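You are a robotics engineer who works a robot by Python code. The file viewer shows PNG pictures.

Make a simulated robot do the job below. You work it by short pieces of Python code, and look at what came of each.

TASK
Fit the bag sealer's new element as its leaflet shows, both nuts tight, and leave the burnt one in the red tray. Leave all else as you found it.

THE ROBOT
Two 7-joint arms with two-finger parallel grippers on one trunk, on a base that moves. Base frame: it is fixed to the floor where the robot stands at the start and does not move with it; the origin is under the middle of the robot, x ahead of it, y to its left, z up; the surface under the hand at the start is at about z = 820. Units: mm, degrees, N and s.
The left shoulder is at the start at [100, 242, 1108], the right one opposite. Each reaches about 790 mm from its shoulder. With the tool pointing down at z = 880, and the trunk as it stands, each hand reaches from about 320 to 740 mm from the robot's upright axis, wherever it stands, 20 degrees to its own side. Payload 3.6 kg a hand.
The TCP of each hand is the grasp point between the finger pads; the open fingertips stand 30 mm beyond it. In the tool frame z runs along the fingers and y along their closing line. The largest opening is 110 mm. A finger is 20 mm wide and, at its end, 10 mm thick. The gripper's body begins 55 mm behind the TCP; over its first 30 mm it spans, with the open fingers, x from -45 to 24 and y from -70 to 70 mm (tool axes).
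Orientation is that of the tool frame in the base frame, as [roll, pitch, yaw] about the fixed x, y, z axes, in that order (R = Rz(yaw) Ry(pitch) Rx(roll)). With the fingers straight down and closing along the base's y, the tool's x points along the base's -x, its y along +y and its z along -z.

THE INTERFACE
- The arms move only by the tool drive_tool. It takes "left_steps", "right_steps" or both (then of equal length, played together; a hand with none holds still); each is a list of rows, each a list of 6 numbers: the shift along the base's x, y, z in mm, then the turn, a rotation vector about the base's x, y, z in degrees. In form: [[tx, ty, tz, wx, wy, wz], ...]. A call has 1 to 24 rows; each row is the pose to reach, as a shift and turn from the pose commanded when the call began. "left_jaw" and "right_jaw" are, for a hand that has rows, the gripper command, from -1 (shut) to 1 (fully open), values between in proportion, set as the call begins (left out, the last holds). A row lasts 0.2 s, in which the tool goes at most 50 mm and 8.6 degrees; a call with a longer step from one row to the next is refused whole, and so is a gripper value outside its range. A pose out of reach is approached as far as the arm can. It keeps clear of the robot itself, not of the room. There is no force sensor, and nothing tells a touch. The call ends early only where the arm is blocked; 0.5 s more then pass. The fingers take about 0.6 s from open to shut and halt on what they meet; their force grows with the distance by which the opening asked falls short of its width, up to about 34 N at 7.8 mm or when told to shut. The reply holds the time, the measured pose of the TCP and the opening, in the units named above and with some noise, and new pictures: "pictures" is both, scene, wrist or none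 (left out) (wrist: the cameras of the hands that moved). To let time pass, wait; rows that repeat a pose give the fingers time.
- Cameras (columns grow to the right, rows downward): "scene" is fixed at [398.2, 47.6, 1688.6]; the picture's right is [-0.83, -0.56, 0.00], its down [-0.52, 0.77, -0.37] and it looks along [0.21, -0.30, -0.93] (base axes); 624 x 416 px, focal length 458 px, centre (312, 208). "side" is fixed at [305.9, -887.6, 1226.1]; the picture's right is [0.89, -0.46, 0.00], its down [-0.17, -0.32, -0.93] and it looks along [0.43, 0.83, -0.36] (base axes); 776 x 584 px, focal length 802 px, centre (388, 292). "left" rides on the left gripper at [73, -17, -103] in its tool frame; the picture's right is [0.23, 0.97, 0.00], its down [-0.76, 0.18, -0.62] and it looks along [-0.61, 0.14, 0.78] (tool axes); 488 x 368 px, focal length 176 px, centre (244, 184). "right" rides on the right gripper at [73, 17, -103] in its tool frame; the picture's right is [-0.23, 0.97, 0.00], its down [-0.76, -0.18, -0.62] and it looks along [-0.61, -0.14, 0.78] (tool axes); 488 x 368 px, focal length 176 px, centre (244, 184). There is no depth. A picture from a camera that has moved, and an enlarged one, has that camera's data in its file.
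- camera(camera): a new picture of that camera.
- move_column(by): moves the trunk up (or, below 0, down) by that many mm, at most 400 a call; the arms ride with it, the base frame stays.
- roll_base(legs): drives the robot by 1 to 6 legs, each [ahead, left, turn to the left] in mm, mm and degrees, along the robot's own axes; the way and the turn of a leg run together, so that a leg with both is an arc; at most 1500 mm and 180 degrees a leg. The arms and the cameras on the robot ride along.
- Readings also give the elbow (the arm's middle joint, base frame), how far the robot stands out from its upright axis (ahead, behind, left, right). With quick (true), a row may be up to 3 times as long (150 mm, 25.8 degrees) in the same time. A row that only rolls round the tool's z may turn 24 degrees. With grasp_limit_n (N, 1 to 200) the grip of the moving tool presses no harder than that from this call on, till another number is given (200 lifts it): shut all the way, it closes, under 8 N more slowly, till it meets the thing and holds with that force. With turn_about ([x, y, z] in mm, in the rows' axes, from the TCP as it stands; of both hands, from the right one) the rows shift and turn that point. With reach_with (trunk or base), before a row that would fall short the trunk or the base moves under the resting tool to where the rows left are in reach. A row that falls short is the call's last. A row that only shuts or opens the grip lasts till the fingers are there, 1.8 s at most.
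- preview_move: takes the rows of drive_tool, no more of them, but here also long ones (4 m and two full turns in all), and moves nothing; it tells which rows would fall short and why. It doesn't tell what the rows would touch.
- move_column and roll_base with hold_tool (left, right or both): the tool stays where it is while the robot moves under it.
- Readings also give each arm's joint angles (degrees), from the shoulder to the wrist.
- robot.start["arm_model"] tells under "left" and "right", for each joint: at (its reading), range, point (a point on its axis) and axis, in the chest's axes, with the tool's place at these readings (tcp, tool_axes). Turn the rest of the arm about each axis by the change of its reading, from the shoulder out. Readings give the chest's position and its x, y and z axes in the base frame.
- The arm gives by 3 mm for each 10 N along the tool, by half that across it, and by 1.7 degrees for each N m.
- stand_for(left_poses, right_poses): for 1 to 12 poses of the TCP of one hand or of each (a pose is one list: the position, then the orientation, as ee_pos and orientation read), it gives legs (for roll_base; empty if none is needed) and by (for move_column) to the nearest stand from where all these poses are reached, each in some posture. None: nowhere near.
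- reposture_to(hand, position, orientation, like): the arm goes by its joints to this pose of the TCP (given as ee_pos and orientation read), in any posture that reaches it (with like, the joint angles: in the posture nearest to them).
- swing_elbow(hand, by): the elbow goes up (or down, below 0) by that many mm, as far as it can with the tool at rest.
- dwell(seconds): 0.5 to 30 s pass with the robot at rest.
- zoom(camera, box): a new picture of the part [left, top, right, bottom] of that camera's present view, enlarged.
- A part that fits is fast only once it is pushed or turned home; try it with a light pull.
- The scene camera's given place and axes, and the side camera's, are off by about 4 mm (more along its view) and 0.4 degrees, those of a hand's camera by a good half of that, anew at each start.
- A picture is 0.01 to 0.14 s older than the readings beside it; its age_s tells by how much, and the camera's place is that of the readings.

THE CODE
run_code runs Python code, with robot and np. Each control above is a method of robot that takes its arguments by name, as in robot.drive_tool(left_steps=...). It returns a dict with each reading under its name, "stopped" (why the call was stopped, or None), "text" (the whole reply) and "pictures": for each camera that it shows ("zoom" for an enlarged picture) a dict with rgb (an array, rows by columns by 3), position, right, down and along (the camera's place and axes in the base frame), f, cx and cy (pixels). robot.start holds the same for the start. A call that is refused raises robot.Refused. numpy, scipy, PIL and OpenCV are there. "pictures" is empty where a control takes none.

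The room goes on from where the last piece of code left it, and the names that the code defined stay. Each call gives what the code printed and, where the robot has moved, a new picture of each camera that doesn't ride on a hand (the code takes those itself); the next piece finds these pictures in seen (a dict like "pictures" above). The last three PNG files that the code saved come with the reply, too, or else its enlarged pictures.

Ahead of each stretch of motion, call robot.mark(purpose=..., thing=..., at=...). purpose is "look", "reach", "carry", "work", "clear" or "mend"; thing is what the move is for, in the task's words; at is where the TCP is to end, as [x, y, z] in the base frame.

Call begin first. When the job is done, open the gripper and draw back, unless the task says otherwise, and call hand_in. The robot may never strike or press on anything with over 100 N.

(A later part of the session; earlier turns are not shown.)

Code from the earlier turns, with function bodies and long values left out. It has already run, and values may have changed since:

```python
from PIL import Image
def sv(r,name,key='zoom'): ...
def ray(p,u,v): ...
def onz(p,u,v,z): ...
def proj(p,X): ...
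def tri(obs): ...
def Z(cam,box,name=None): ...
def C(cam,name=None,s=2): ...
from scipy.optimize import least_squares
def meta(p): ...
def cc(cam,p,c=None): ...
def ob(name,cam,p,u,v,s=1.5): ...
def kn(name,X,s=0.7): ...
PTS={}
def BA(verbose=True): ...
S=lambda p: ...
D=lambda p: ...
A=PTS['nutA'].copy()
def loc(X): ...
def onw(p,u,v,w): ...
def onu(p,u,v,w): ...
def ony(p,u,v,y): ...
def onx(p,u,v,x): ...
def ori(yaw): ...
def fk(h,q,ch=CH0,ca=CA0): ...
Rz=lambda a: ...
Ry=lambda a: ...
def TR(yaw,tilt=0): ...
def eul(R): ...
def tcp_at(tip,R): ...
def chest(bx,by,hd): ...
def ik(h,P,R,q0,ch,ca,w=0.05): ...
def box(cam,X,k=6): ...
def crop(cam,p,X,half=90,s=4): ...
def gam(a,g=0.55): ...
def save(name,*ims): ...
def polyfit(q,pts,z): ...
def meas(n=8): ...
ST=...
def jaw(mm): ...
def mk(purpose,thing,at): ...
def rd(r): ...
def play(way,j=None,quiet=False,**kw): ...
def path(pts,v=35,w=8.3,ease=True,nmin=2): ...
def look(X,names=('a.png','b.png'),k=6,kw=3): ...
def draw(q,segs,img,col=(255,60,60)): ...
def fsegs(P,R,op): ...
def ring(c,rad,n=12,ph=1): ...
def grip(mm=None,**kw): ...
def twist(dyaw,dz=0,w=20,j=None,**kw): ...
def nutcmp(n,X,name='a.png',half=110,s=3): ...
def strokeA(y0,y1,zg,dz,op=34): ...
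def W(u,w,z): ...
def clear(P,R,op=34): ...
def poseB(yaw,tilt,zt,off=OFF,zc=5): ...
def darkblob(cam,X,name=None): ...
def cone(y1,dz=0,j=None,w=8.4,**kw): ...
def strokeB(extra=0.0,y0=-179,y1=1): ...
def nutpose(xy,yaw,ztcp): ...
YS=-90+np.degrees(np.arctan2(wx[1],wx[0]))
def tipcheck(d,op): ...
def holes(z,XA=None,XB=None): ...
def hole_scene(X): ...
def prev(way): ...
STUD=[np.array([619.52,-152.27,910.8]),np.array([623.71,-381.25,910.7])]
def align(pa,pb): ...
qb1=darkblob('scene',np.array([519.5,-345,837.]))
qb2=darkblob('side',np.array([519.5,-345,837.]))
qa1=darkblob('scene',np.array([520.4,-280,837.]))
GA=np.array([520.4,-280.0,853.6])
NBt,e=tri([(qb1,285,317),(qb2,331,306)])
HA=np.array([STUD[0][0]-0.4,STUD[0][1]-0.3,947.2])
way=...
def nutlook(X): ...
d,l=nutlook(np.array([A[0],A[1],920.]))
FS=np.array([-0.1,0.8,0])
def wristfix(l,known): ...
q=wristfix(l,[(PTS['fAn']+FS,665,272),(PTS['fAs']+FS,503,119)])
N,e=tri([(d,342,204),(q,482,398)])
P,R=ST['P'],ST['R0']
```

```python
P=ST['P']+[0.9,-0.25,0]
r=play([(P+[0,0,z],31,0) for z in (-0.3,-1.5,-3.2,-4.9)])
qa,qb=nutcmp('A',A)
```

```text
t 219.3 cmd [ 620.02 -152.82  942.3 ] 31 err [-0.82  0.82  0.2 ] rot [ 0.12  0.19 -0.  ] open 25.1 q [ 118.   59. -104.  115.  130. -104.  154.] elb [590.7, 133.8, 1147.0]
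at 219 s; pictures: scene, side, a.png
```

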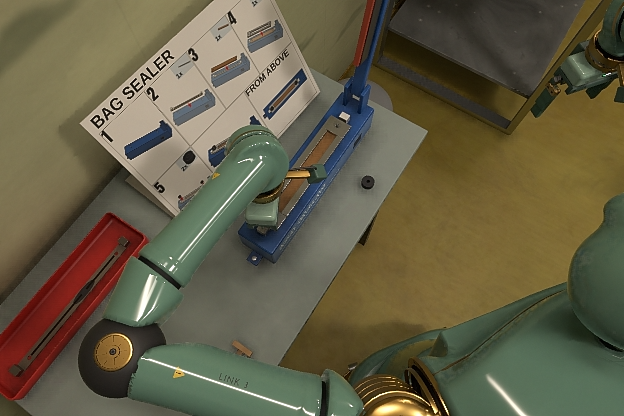

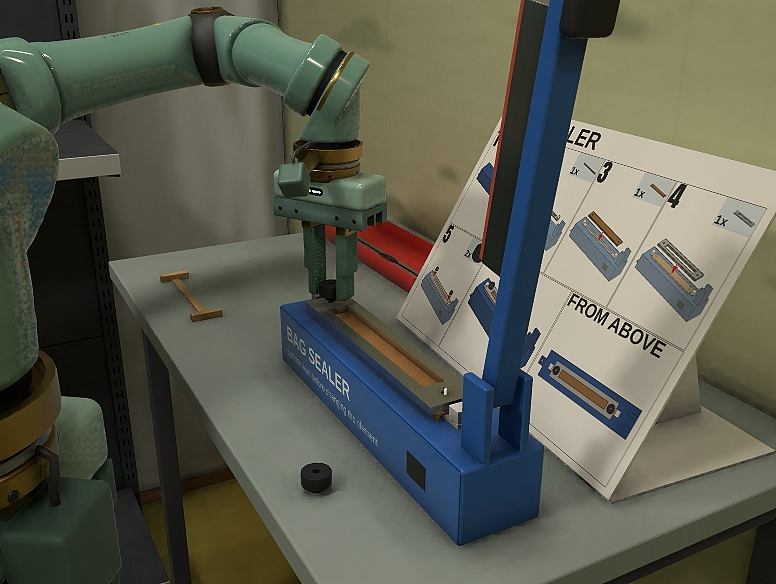

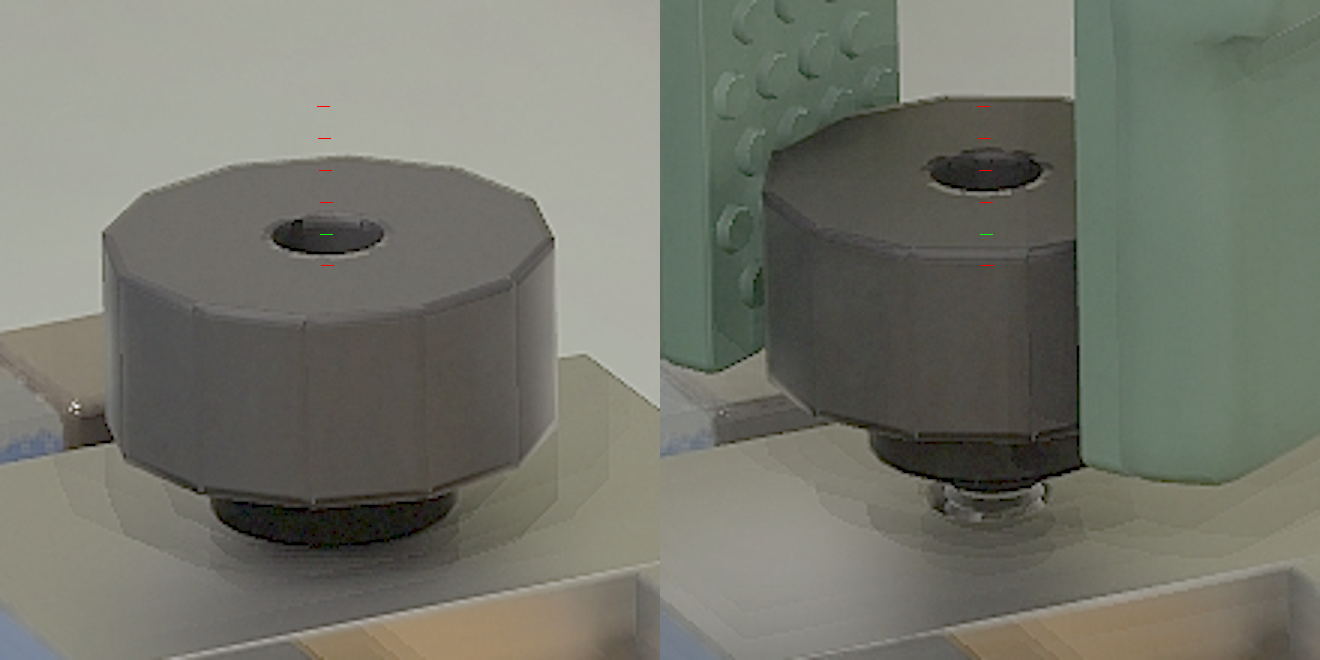

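```python
def twist2(dyaw,dP,w=20,j=None,**kw):
    n=int(np.ceil(abs(dyaw)/w))+1;wt=np.ones(n);wt[0]=wt[-1]=.5;s=np.cumsum(wt)/wt.sum()
    P0=ST['P'].copy();y0=ST['yaw']
    return play([(P0+np.array(dP)*k,y0+dyaw*k,0) for k in s],j=j,**kw)
mk('work','first nut',[619.2,-152.5,941.2])
r=twist2(-330,[-0.8,0.3,-1.1],w=18)
IN={'A':330.0,'B':0.0}
qa,qb=nutcmp('A',A)
```

```text
t 223.7 cmd [ 619.22 -152.52  941.2 ] -299.0 err [0.28 0.22 1.5 ] rot [0.14 0.04 0.  ] open 25.1 q [  76.   54.  -51.  115.  140. -146. -151.] elb [587.9, 115.3, 1029.5]
at 224 s; pictures: scene, side, a.png
```

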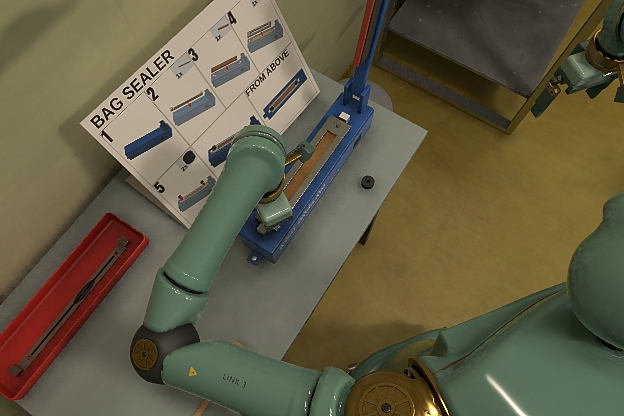

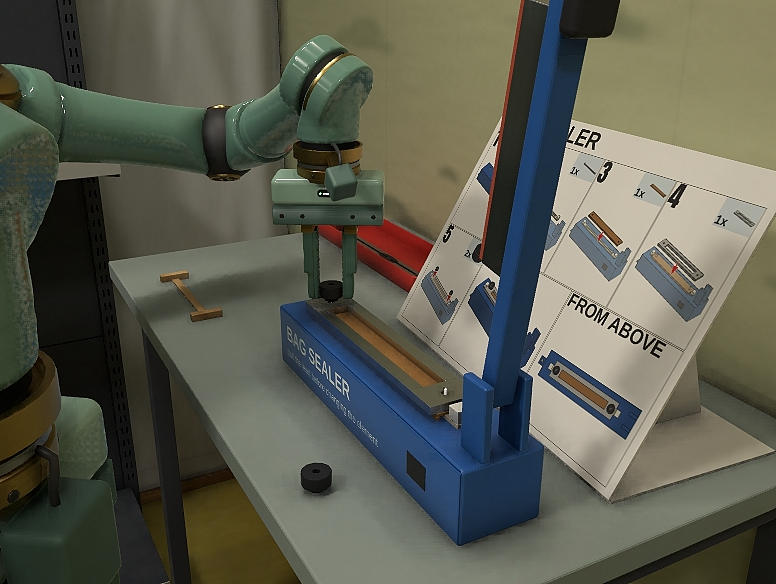

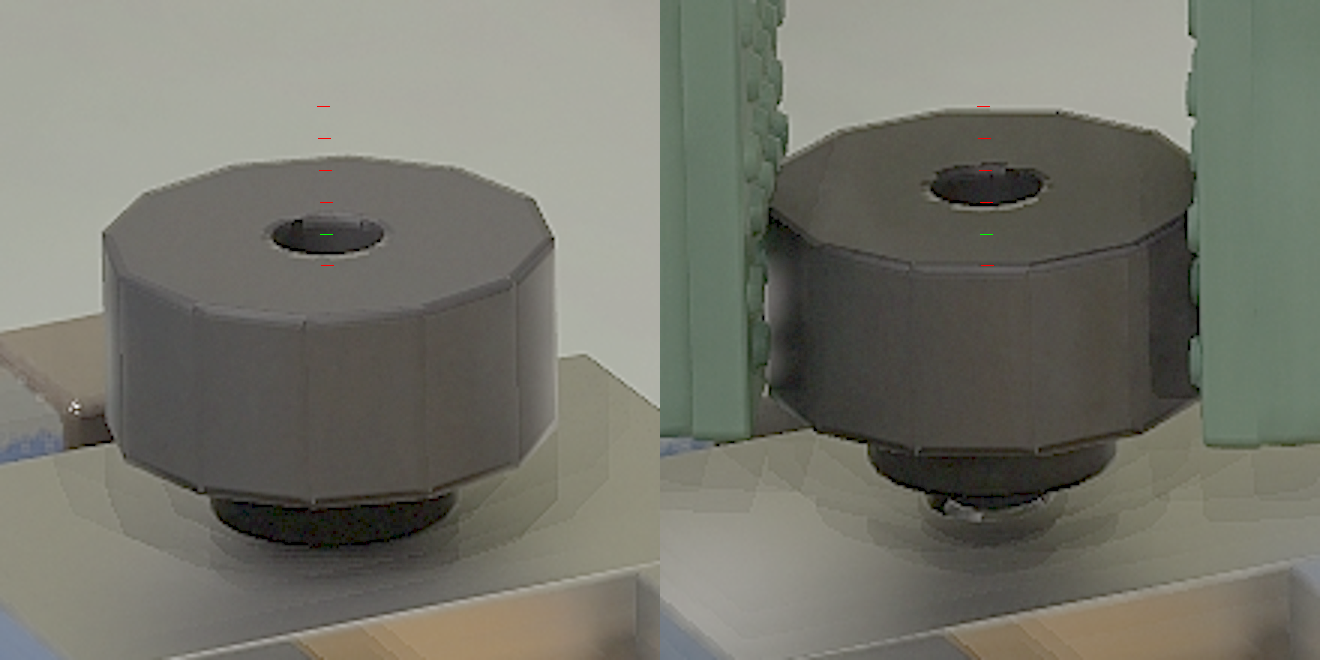

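```python
def inA(y0=31,y1=-299,w=23.5):
    h=4.0-IN['A']/360
    grip(34,quiet=True)
    twist2(y0-ST['yaw'],np.array([619.1,-152.55,938.2+h])-ST['P'],w=23.5,quiet=True)
    grip(quiet=True)
    r=twist2(y1-y0,[0,0,(y1-y0)/360],w=w);IN['A']+=y0-y1
    return r
for i in range(3):
    r=inA()
    if r['stopped']: break
qa,qb=nutcmp('A',A);print(IN)
```

```text
t 232.0 cmd [ 619.1  -152.55  940.37] -299.0 err [ 0.   -0.85  0.03] rot [ 0.23  0.21 -0.1 ] open 25.2 q [  76.   54.  -51.  115.  139. -144. -152.] elb [586.6, 115.6, 1030.9]
t 240.5 cmd [ 619.1  -152.55  939.45] -299.0 err [-1.2   0.25  0.55] rot [-0.04  0.14 -0.3 ] open 25.3 q [  76.   54.  -51.  115.  139. -144. -153.] elb [590.3, 121.9, 1032.3]
t 248.8 cmd [ 619.1  -152.55  938.53] -299.0 err [-0.4  -0.45  0.87] rot [ 0.01  0.22 -0.2 ] open 25.0 q [  77.   55.  -53.  115.  138. -142. -154.] elb [591.3, 121.8, 1034.0]
{'A': 1320.0, 'B': 0.0}
at 249 s; pictures: scene, side, a.png
```

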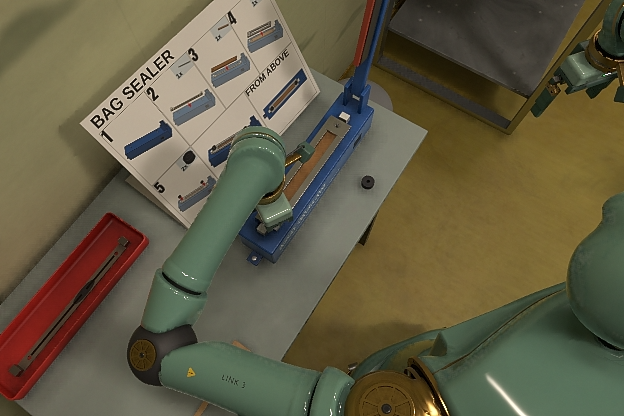

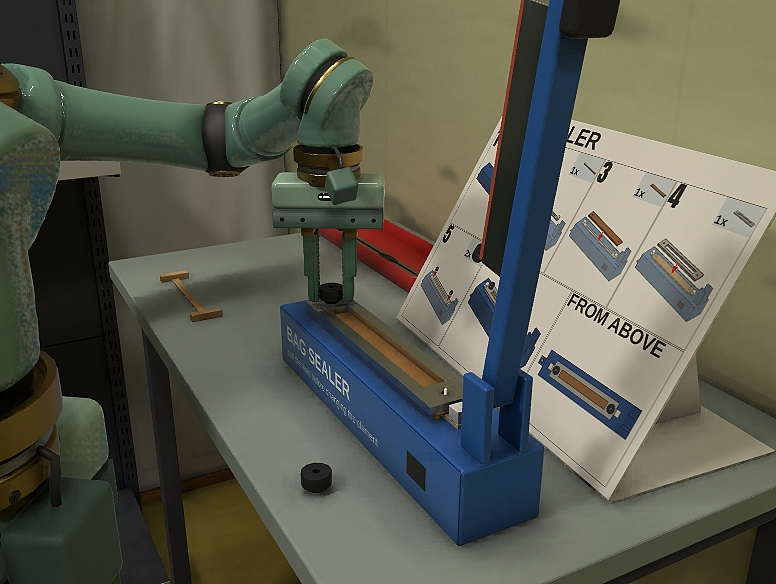

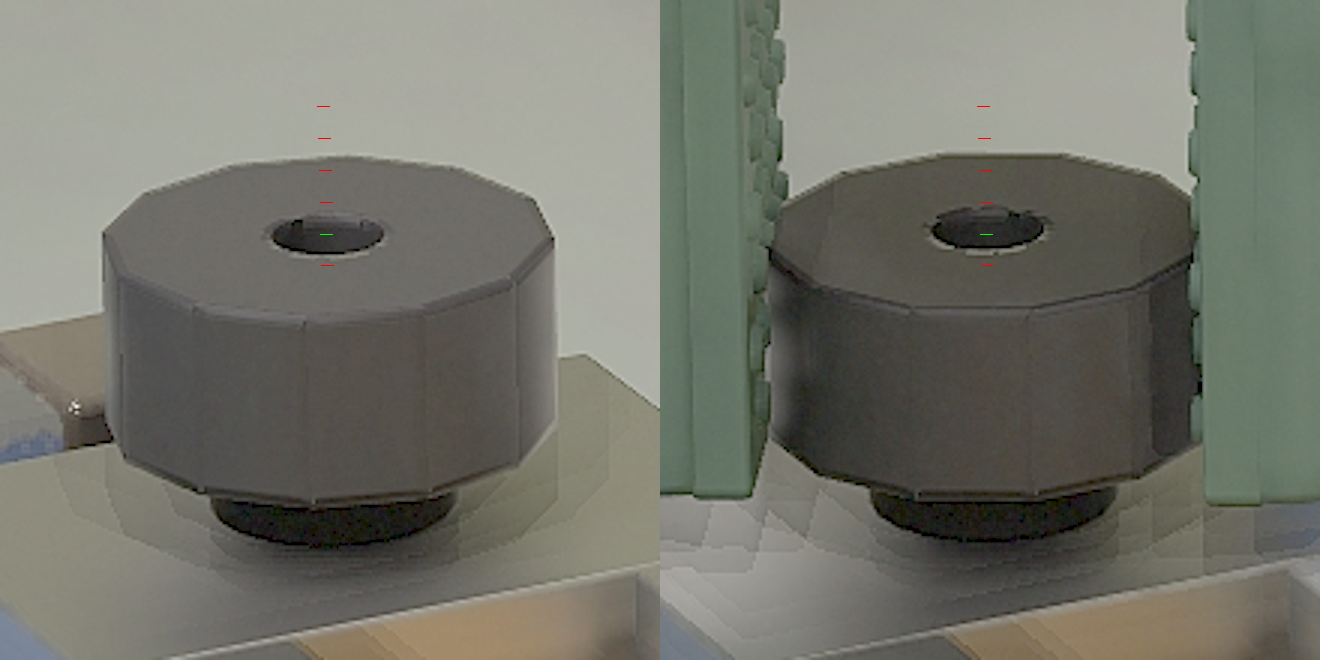

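```python
grip(34,quiet=True)
twist2(180,np.array([619.1,-152.55,938.4])-ST['P'],w=23.5,quiet=True)
grip()
def wristnut(X,half=70):
    p=robot.camera(camera='left')['pictures']['left']
    l=Z('left',[244-40.7,184-30.7,244+40.7,184+30.7]);return l
w0=wristnut(A)
P=ST['P'].copy()
r=play([(P+[0,0,-a/360],-119-a,0) for a in (10,30,50,70,88,102,112,119,125,130)]);IN['A']+=130
w1=wristnut(A)
Image.fromarray(np.hstack([gam(w0['rgb'],.5),gam(w1['rgb'],.5)])).resize((1756,662),Image.BICUBIC).save('b.png')
qa,qb=nutcmp('A',A);print(IN)
```

```text
t 252.2 cmd [ 619.1  -152.55  938.4 ] -119.0 err [-0.6  -0.35  0.6 ] rot [-0.18 -0.13 -0.1 ] open 25.3 q [ 103.   60.  -85.  116.  130. -115.   10.] elb [591.1, 136.6, 1107.4]
t 254.6 cmd [ 619.1  -152.55  938.04] -249 err [ 0.7   0.05 -0.54] rot [0.04 0.45 0.3 ] open 25.3 q [  85.   58.  -63.  115.  134. -131. -111.] elb [589.9, 129.3, 1059.3]
{'A': 1450.0, 'B': 0.0}
at 255 s; pictures: scene, side, b.png, a.png
```

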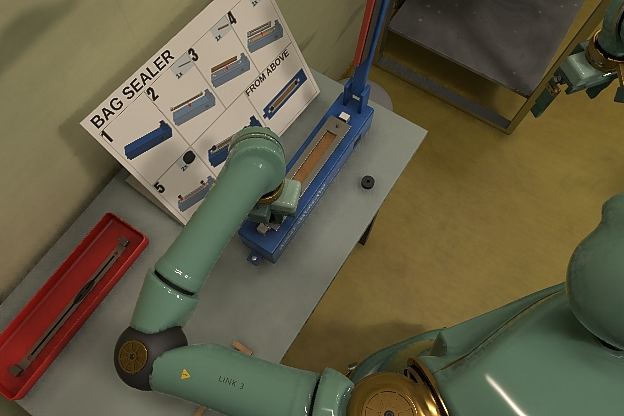

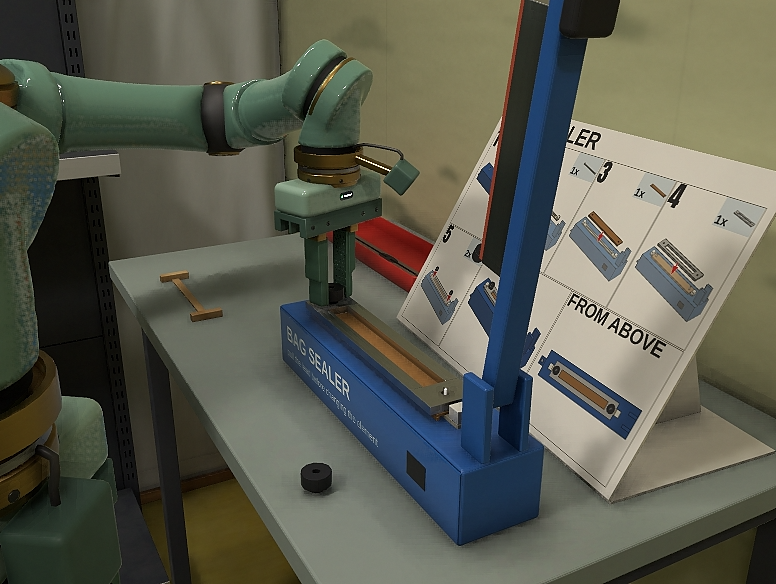

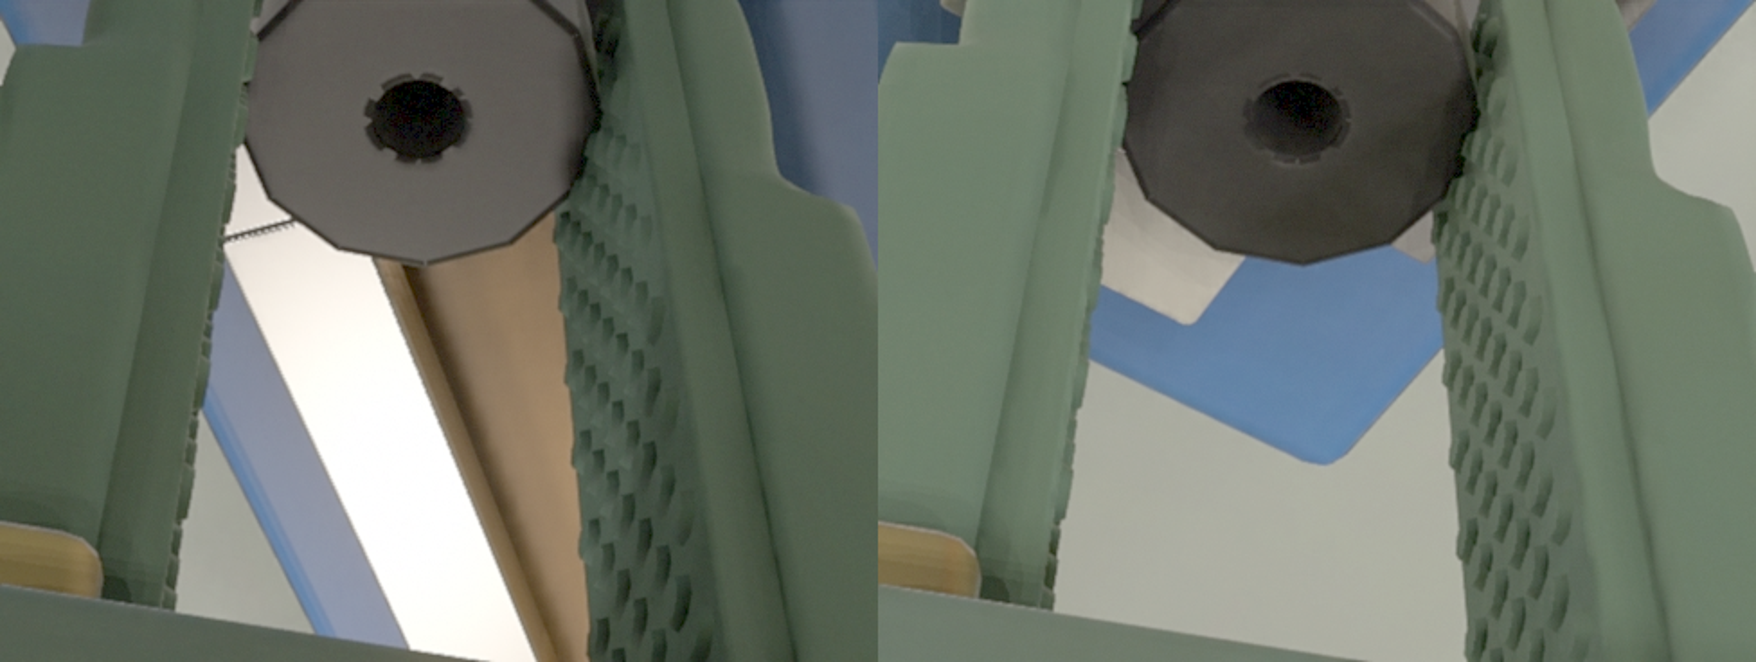

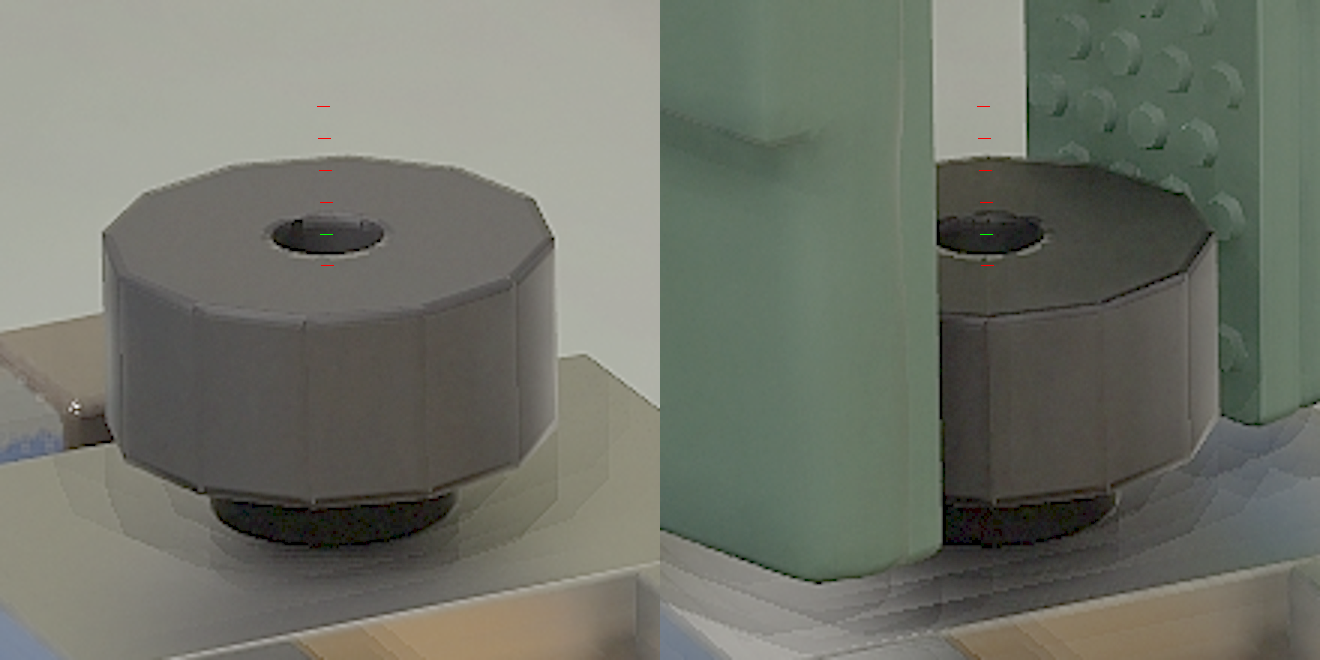

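```python
def wristnut(X=None):
    return Z('left',[244-40.7,172-30.7,244+40.7,172+30.7])
def tightA(a):
    w0=wristnut();P=ST['P'].copy();y=ST['yaw']
    n=int(np.ceil(a/5));r=play([(P+[0,0,-a/360*k/n],y-a*k/n,0) for k in range(1,n+1)]);IN['A']+=a
    w1=wristnut()
    Image.fromarray(np.hstack([gam(w0['rgb'],.5),gam(w1['rgb'],.5)])).resize((1756,662),Image.BICUBIC).save('b.png')
    qa,qb=nutcmp('A',A);print(IN);return r
r=tightA(20)
```

```text
t 255.6 cmd [ 619.1  -152.55  937.98] -269.0 err [ 0.7   0.05 -0.48] rot [0.1 0.1 0.7] open 25.3 q [  82.   57.  -60.  115.  135. -135. -128.] elb [591.4, 125.8, 1052.1]
{'A': 1470.0, 'B': 0.0}
at 256 s; pictures: scene, side, b.png, a.png
```

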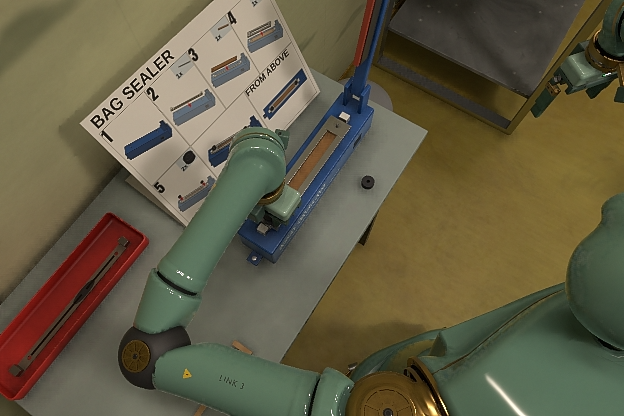

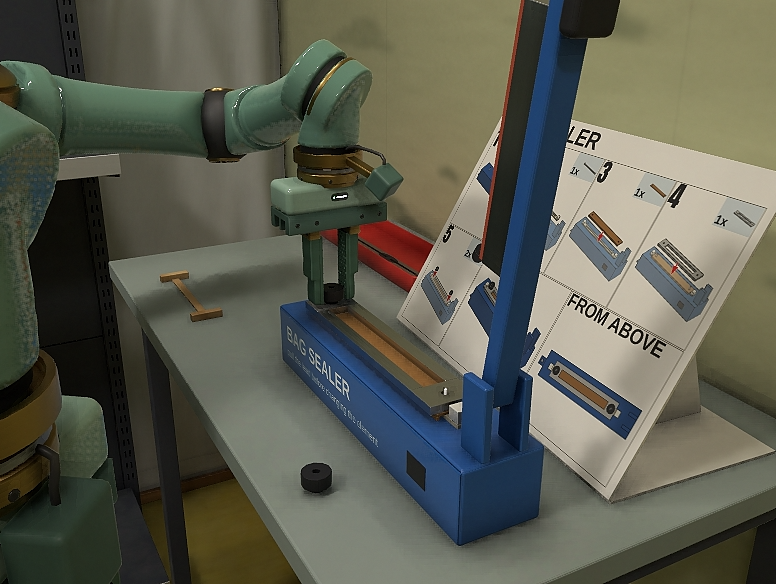

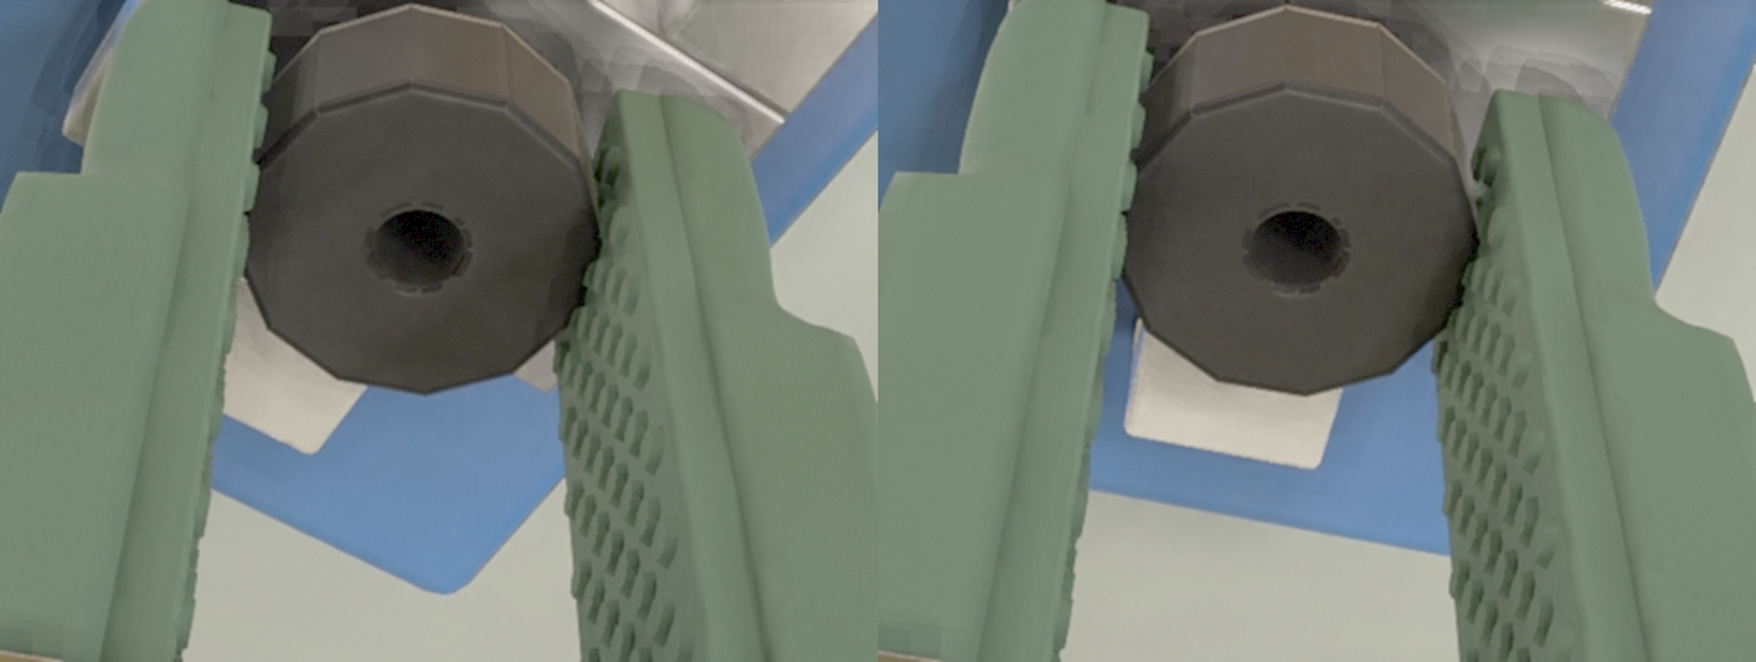

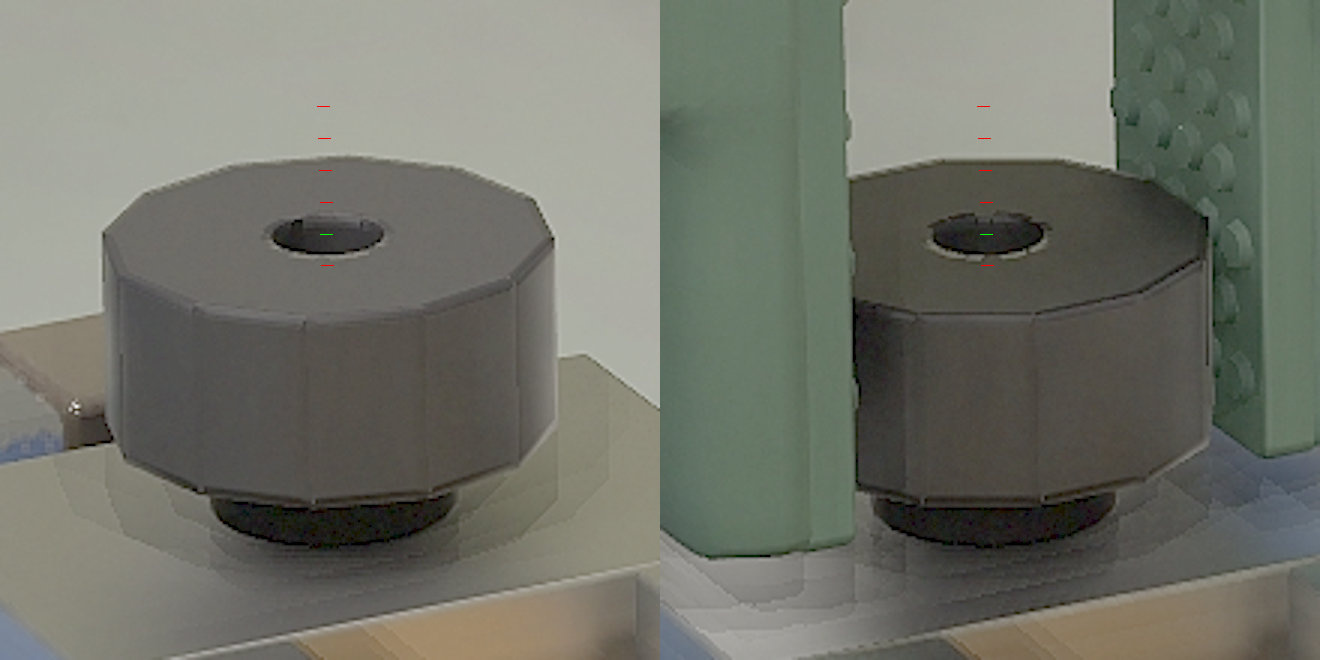

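```python
r=tightA(20)
```

```text
t 256.8 cmd [ 619.1  -152.55  937.93] -289.0 err [ 0.8  -0.15 -0.33] rot [ 0.09 -0.03  0.6 ] open 25.3 q [  79.   56.  -56.  115.  136. -138. -146.] elb [587.7, 122.2, 1043.1]
{'A': 1490.0, 'B': 0.0}
at 257 s; pictures: scene, side, b.png, a.png
```

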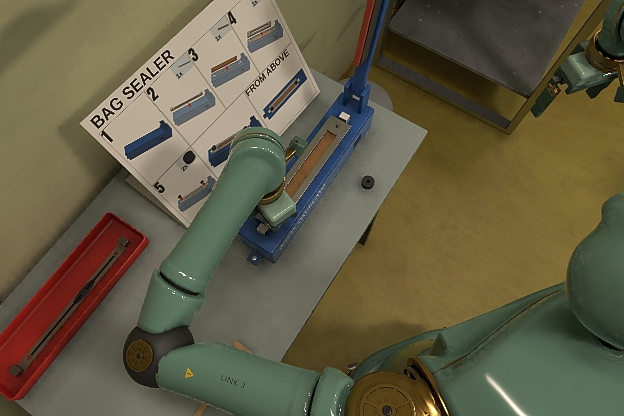

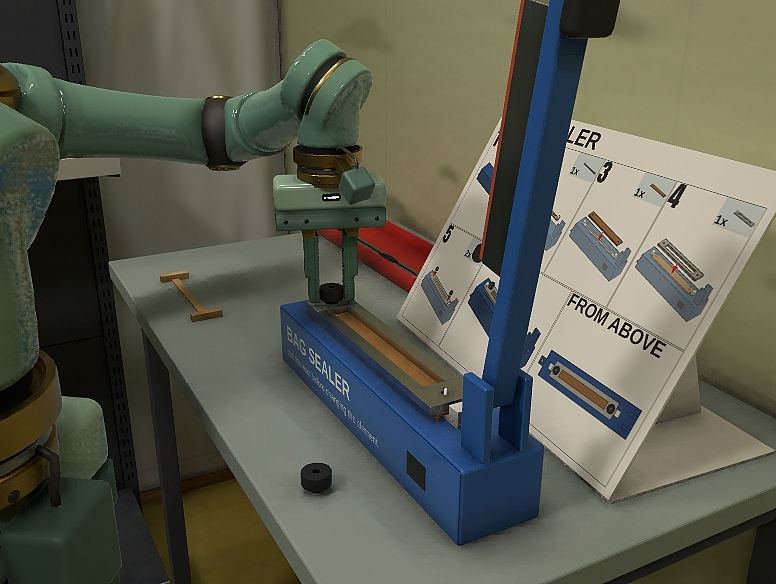

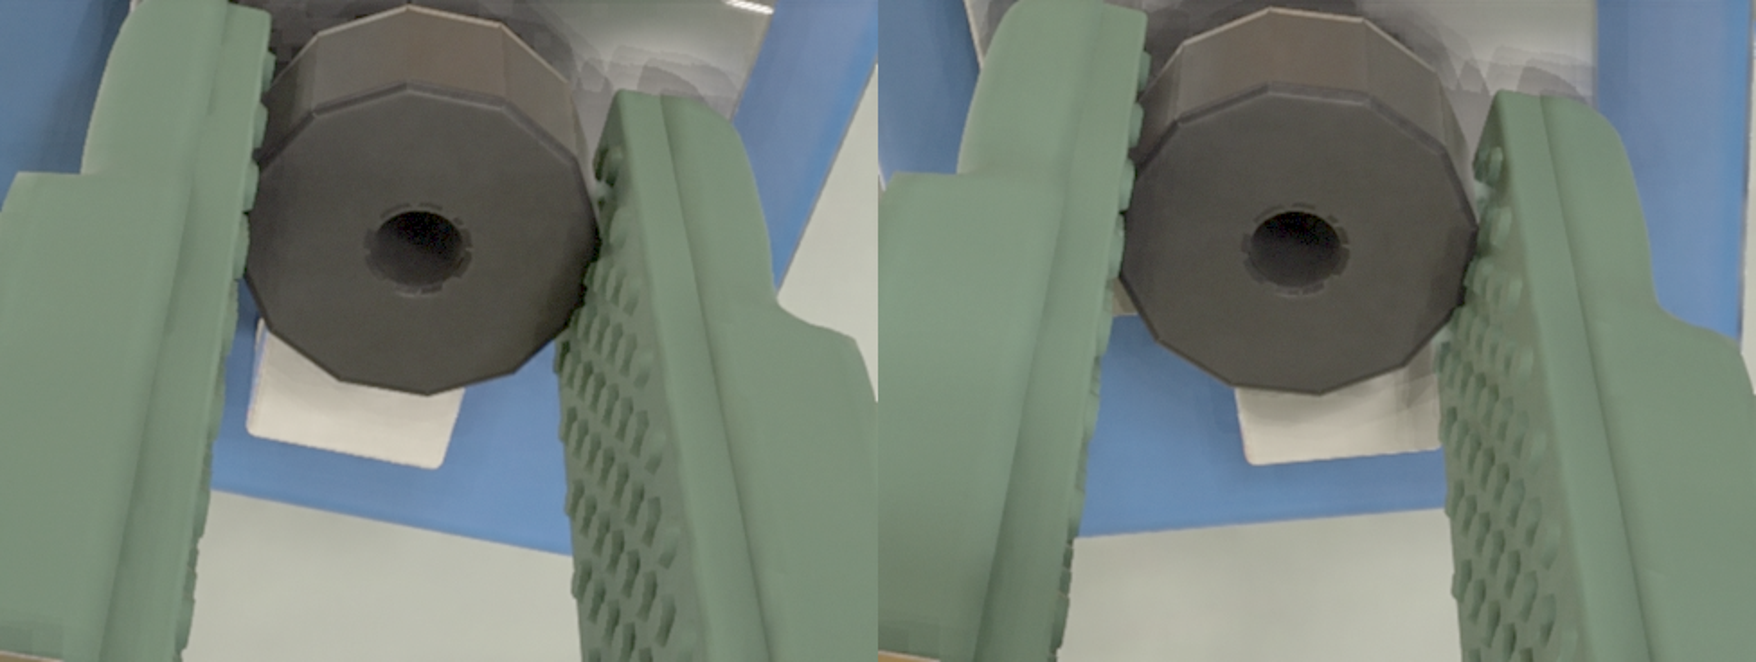

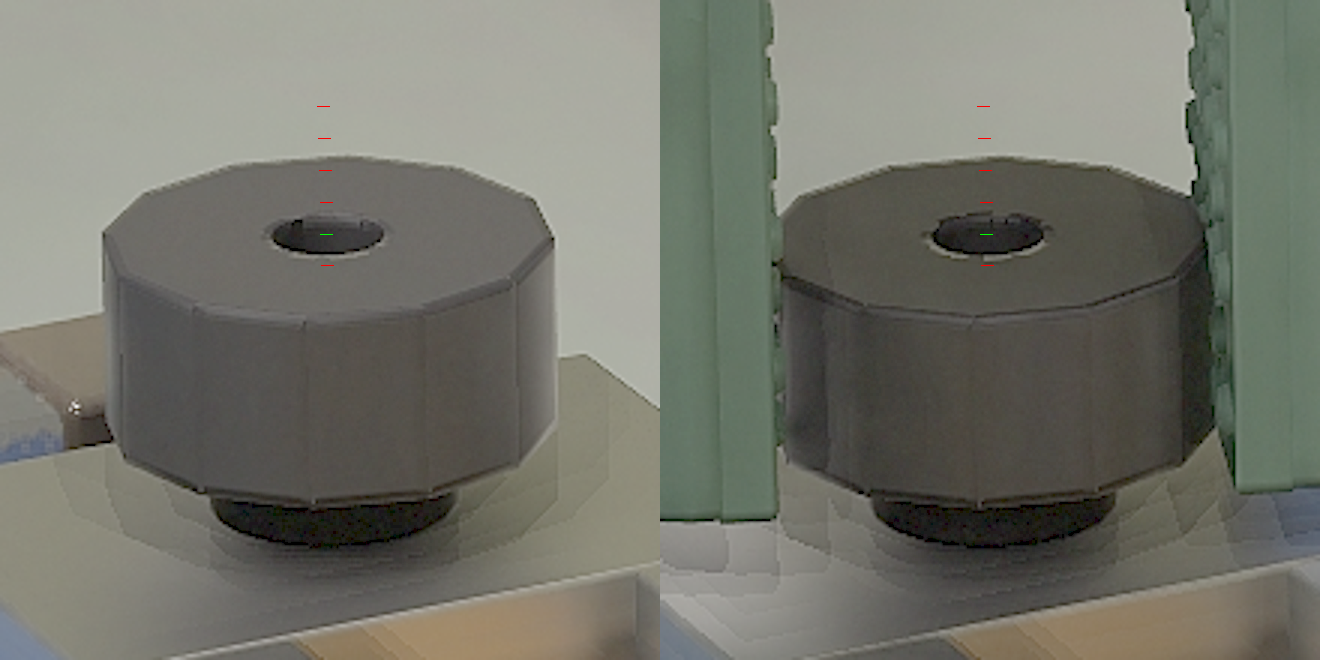

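```python
r=tightA(20)
```

```text
t 257.8 cmd [ 619.1  -152.55  937.87] -309.0 err [-0.6   0.55 -0.47] rot [-0.14 -0.02  0.5 ] open 25.2 q [  74.   54.  -50.  115.  138. -144. -162.] elb [586.6, 117.3, 1028.4]
{'A': 1510.0, 'B': 0.0}
at 258 s; pictures: scene, side, b.png, a.png
```

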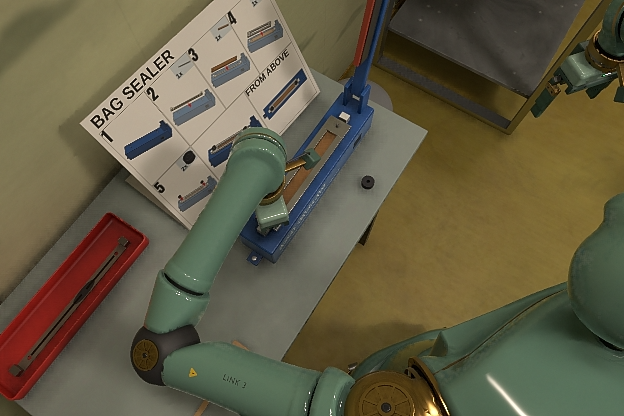

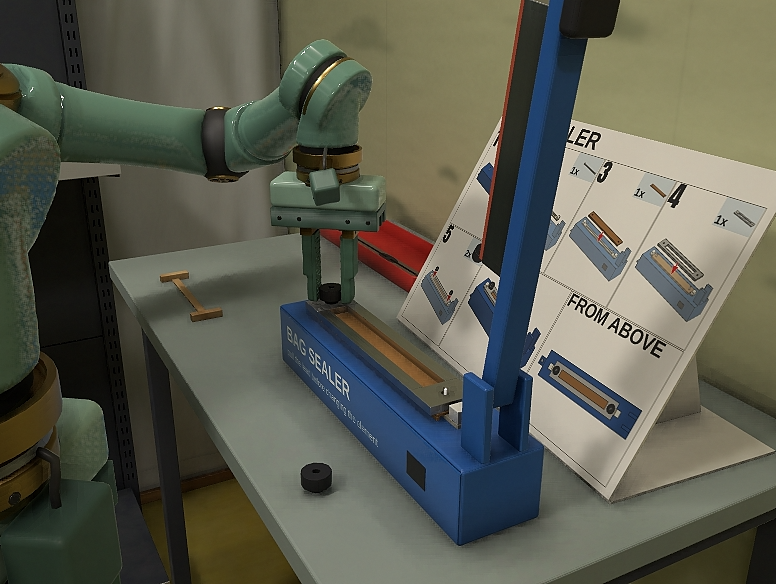

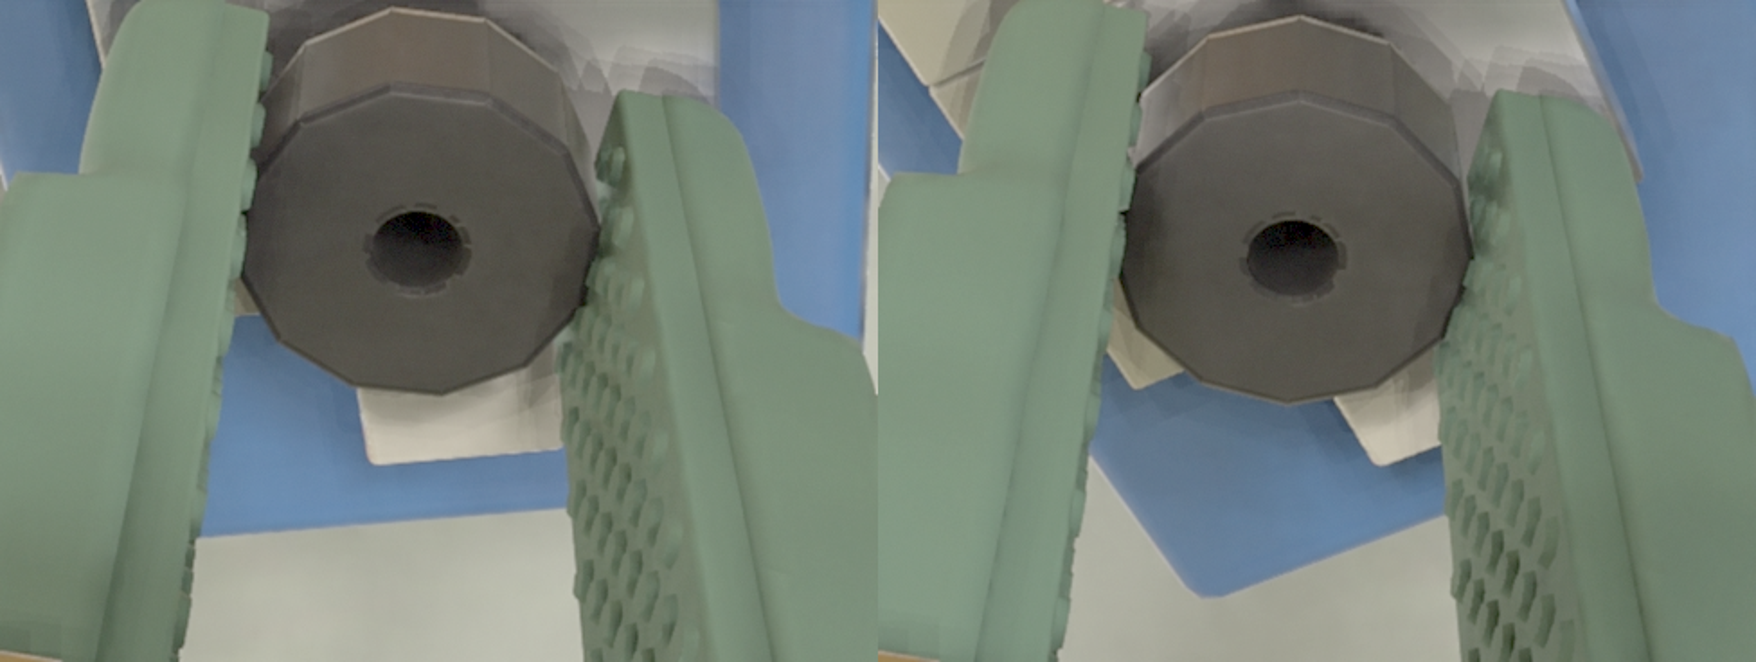

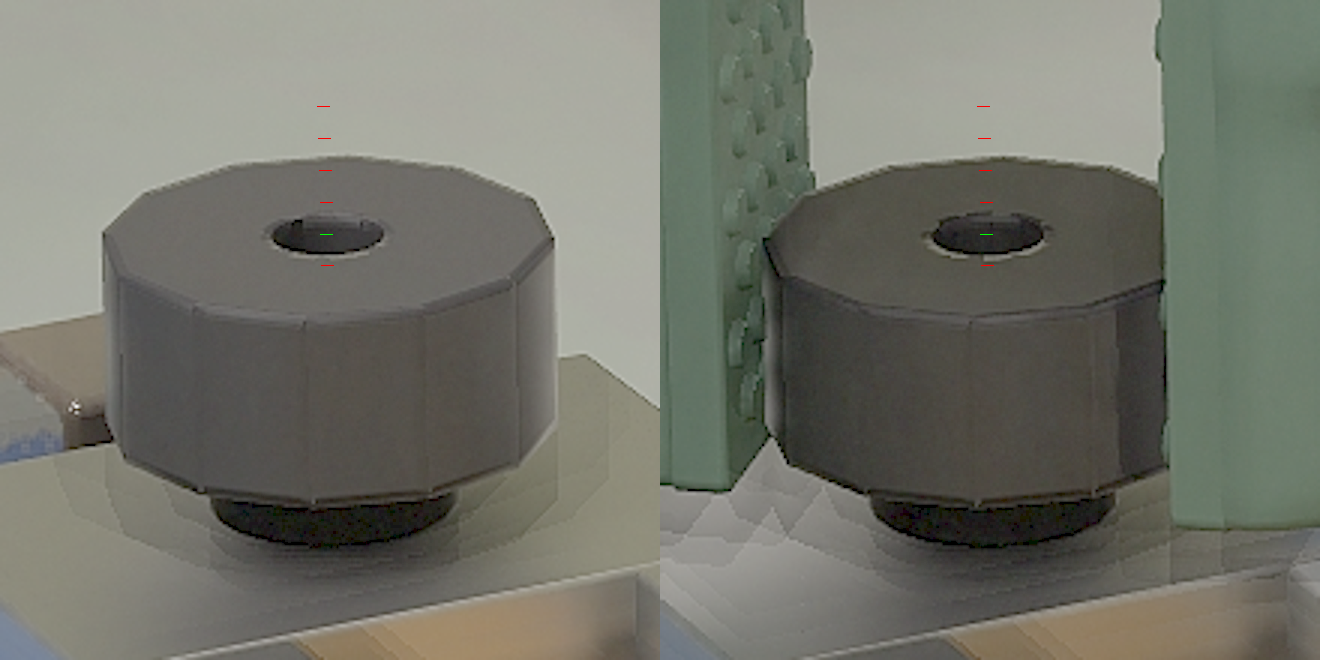

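```python
mk('clear','first nut',ST['P']+[0,0,28])
r=grip(40,quiet=True)
GB=nutpose((519.85,-343.6),-59.5,853.7)
mk('reach','second nut',GB)
P=ST['P'].copy()
w1=path([(P+[0,0,20],-285,0),(P+[-12,-22,32],-235,0),([560,-265,968],-140,0),([528,-322,950],-92,0)],v=30,w=22,ease=False)
sv_=dict(ST);ST.update(P=w1[-1][0],yaw=w1[-1][1],tilt=0)
w2=path([(GB+[2,2,55],-68,14),(GB+[0,0,30],-59.5,20),(GB+[0,0,19],-59.5,20)],v=25,ease=False);ST.update(sv_)
way=w1+w2
for p,y,t in way: print(p,round(y),round(t),clear(p,TR(y,t),40))
try: r=play(way)
except robot.Refused as e: print('refused',e)
d,l=look(np.array([519.85,-343.6,838]),k=6,kw=3);tipcheck(d,40)
```

```text
[ 619.1  -152.55  956.95] -287 0 ('cam', 163.8)
[ 616.39 -157.49  964.95] -265 0 ('cam', 167.9)
[ 609.71 -169.72  969.47] -243 0 ('cam', 166.7)
[ 602.21 -183.82  969.84] -221 0 ('cam', 179.8)
[ 592.55 -202.55  969.62] -199 0 ('body', 164.1)
[ 581.18 -224.7   969.21] -177 0 ('body', 146.8)
[ 568.79 -248.51  968.58] -155 0 ('body', 125.8)
[ 555.96 -272.42  967.23] -133 0 ('body', 104.8)
[ 542.   -297.42  959.9 ] -112 0 ('body', 91.9)
[ 528. -322.  950.] -92 0 ('body', 86.0)
[ 524.61 -326.15  942.57] -86 3 ('body', 93.4)
[ 521.7  -329.65  932.46] -79 7 ('motor', 97.7)
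[ 519.28 -332.45  920.37] -73 11 ('motor', 101.2)
[ 517.36 -334.54  907.07] -67 14 ('motor', 102.1)
[ 515.97 -335.93  893.92] -61 19 ('motor', 105.7)
[ 515.57 -336.33  872.7 ] -60 20 ('motor', 106.8)
refused row 1 steps farther than a row can; nothing moved
pred far inner [ 353.66 -723.96] [ 386.01 -764.66] near inner [ 606.84 -747.16]
at 258 s; pictures: scene, side, a.png, b.png
```

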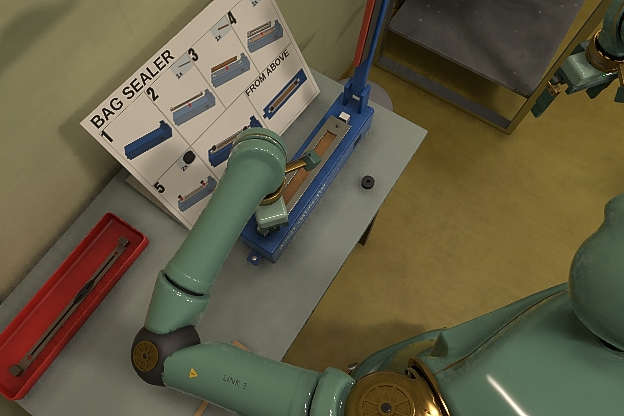

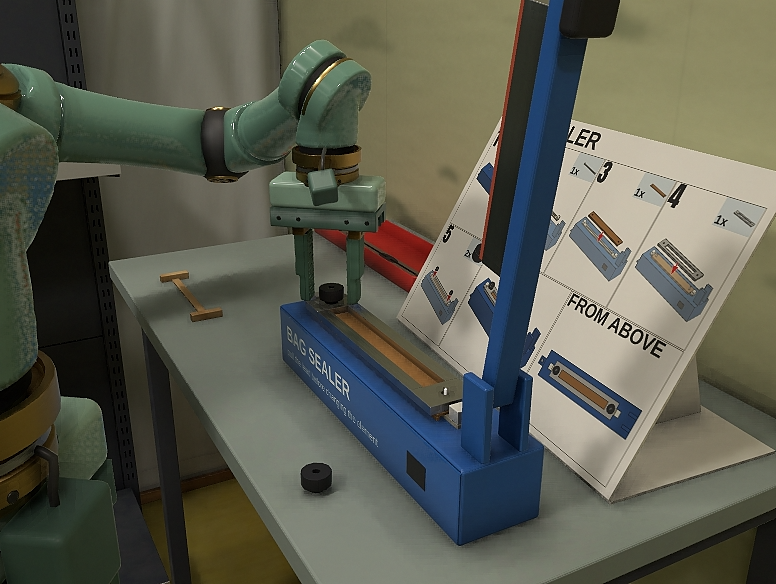

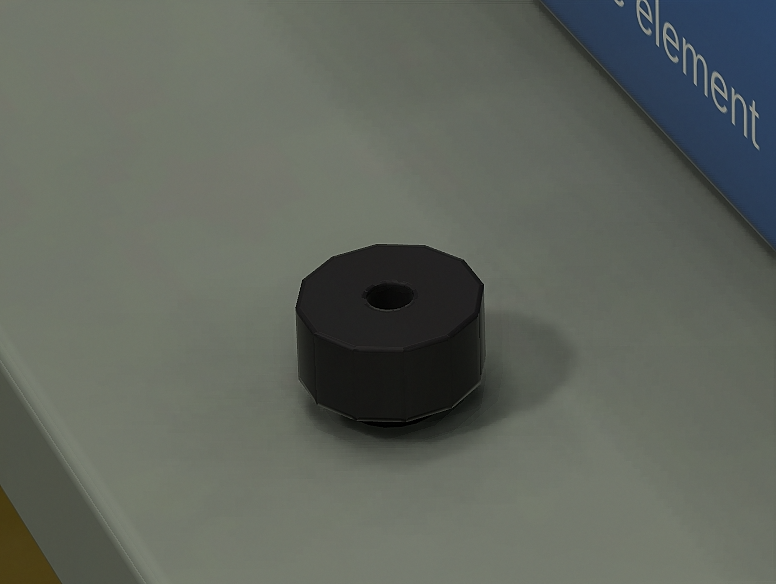

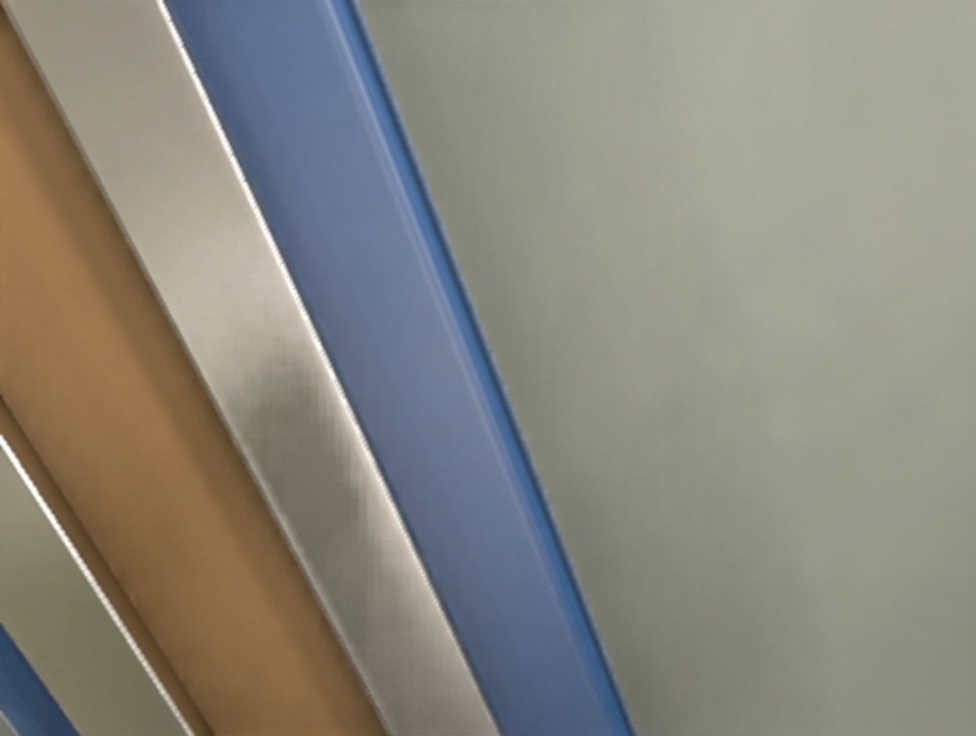

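```python
P=ST['P'].copy()
way=path([(P+[0,0,22],-290,0),(P+[-12,-22,32],-245,0),([560,-265,968],-155,0),([528,-320,945],-100,5),(GB+[2,2,52],-70,16),(GB+[0,0,28],-59.5,20),(GB+[0,0,19],-59.5,20)],v=28,w=8.4)
print(len(way),min(clear(p,TR(y,t),40)[1] for p,y,t in way))
r=play(way)
d,l=look(np.array([519.85,-343.6,838]),k=6,kw=3)
im=draw(D(d),fsegs(ST['P'],ST['R0'],41)+ring([519.85,-343.6,837.1],13.2,ph=-14.5),gam(d['rgb']));Image.fromarray(im).resize((1164,876),Image.BICUBIC).save('a.png')
```

```text
32 86.3
t 265.8 cmd [ 515.57 -336.33  872.7 ] -59.5 err [-1.27  0.93 -1.  ] rot [ 0.05 -0.08  0.03] open 40.2 q [ 110.   29. -108.  117.   91.  -78.   91.] elb [605.0, -30.5, 1130.8]
at 266 s; pictures: scene, side, b.png, a.png
```

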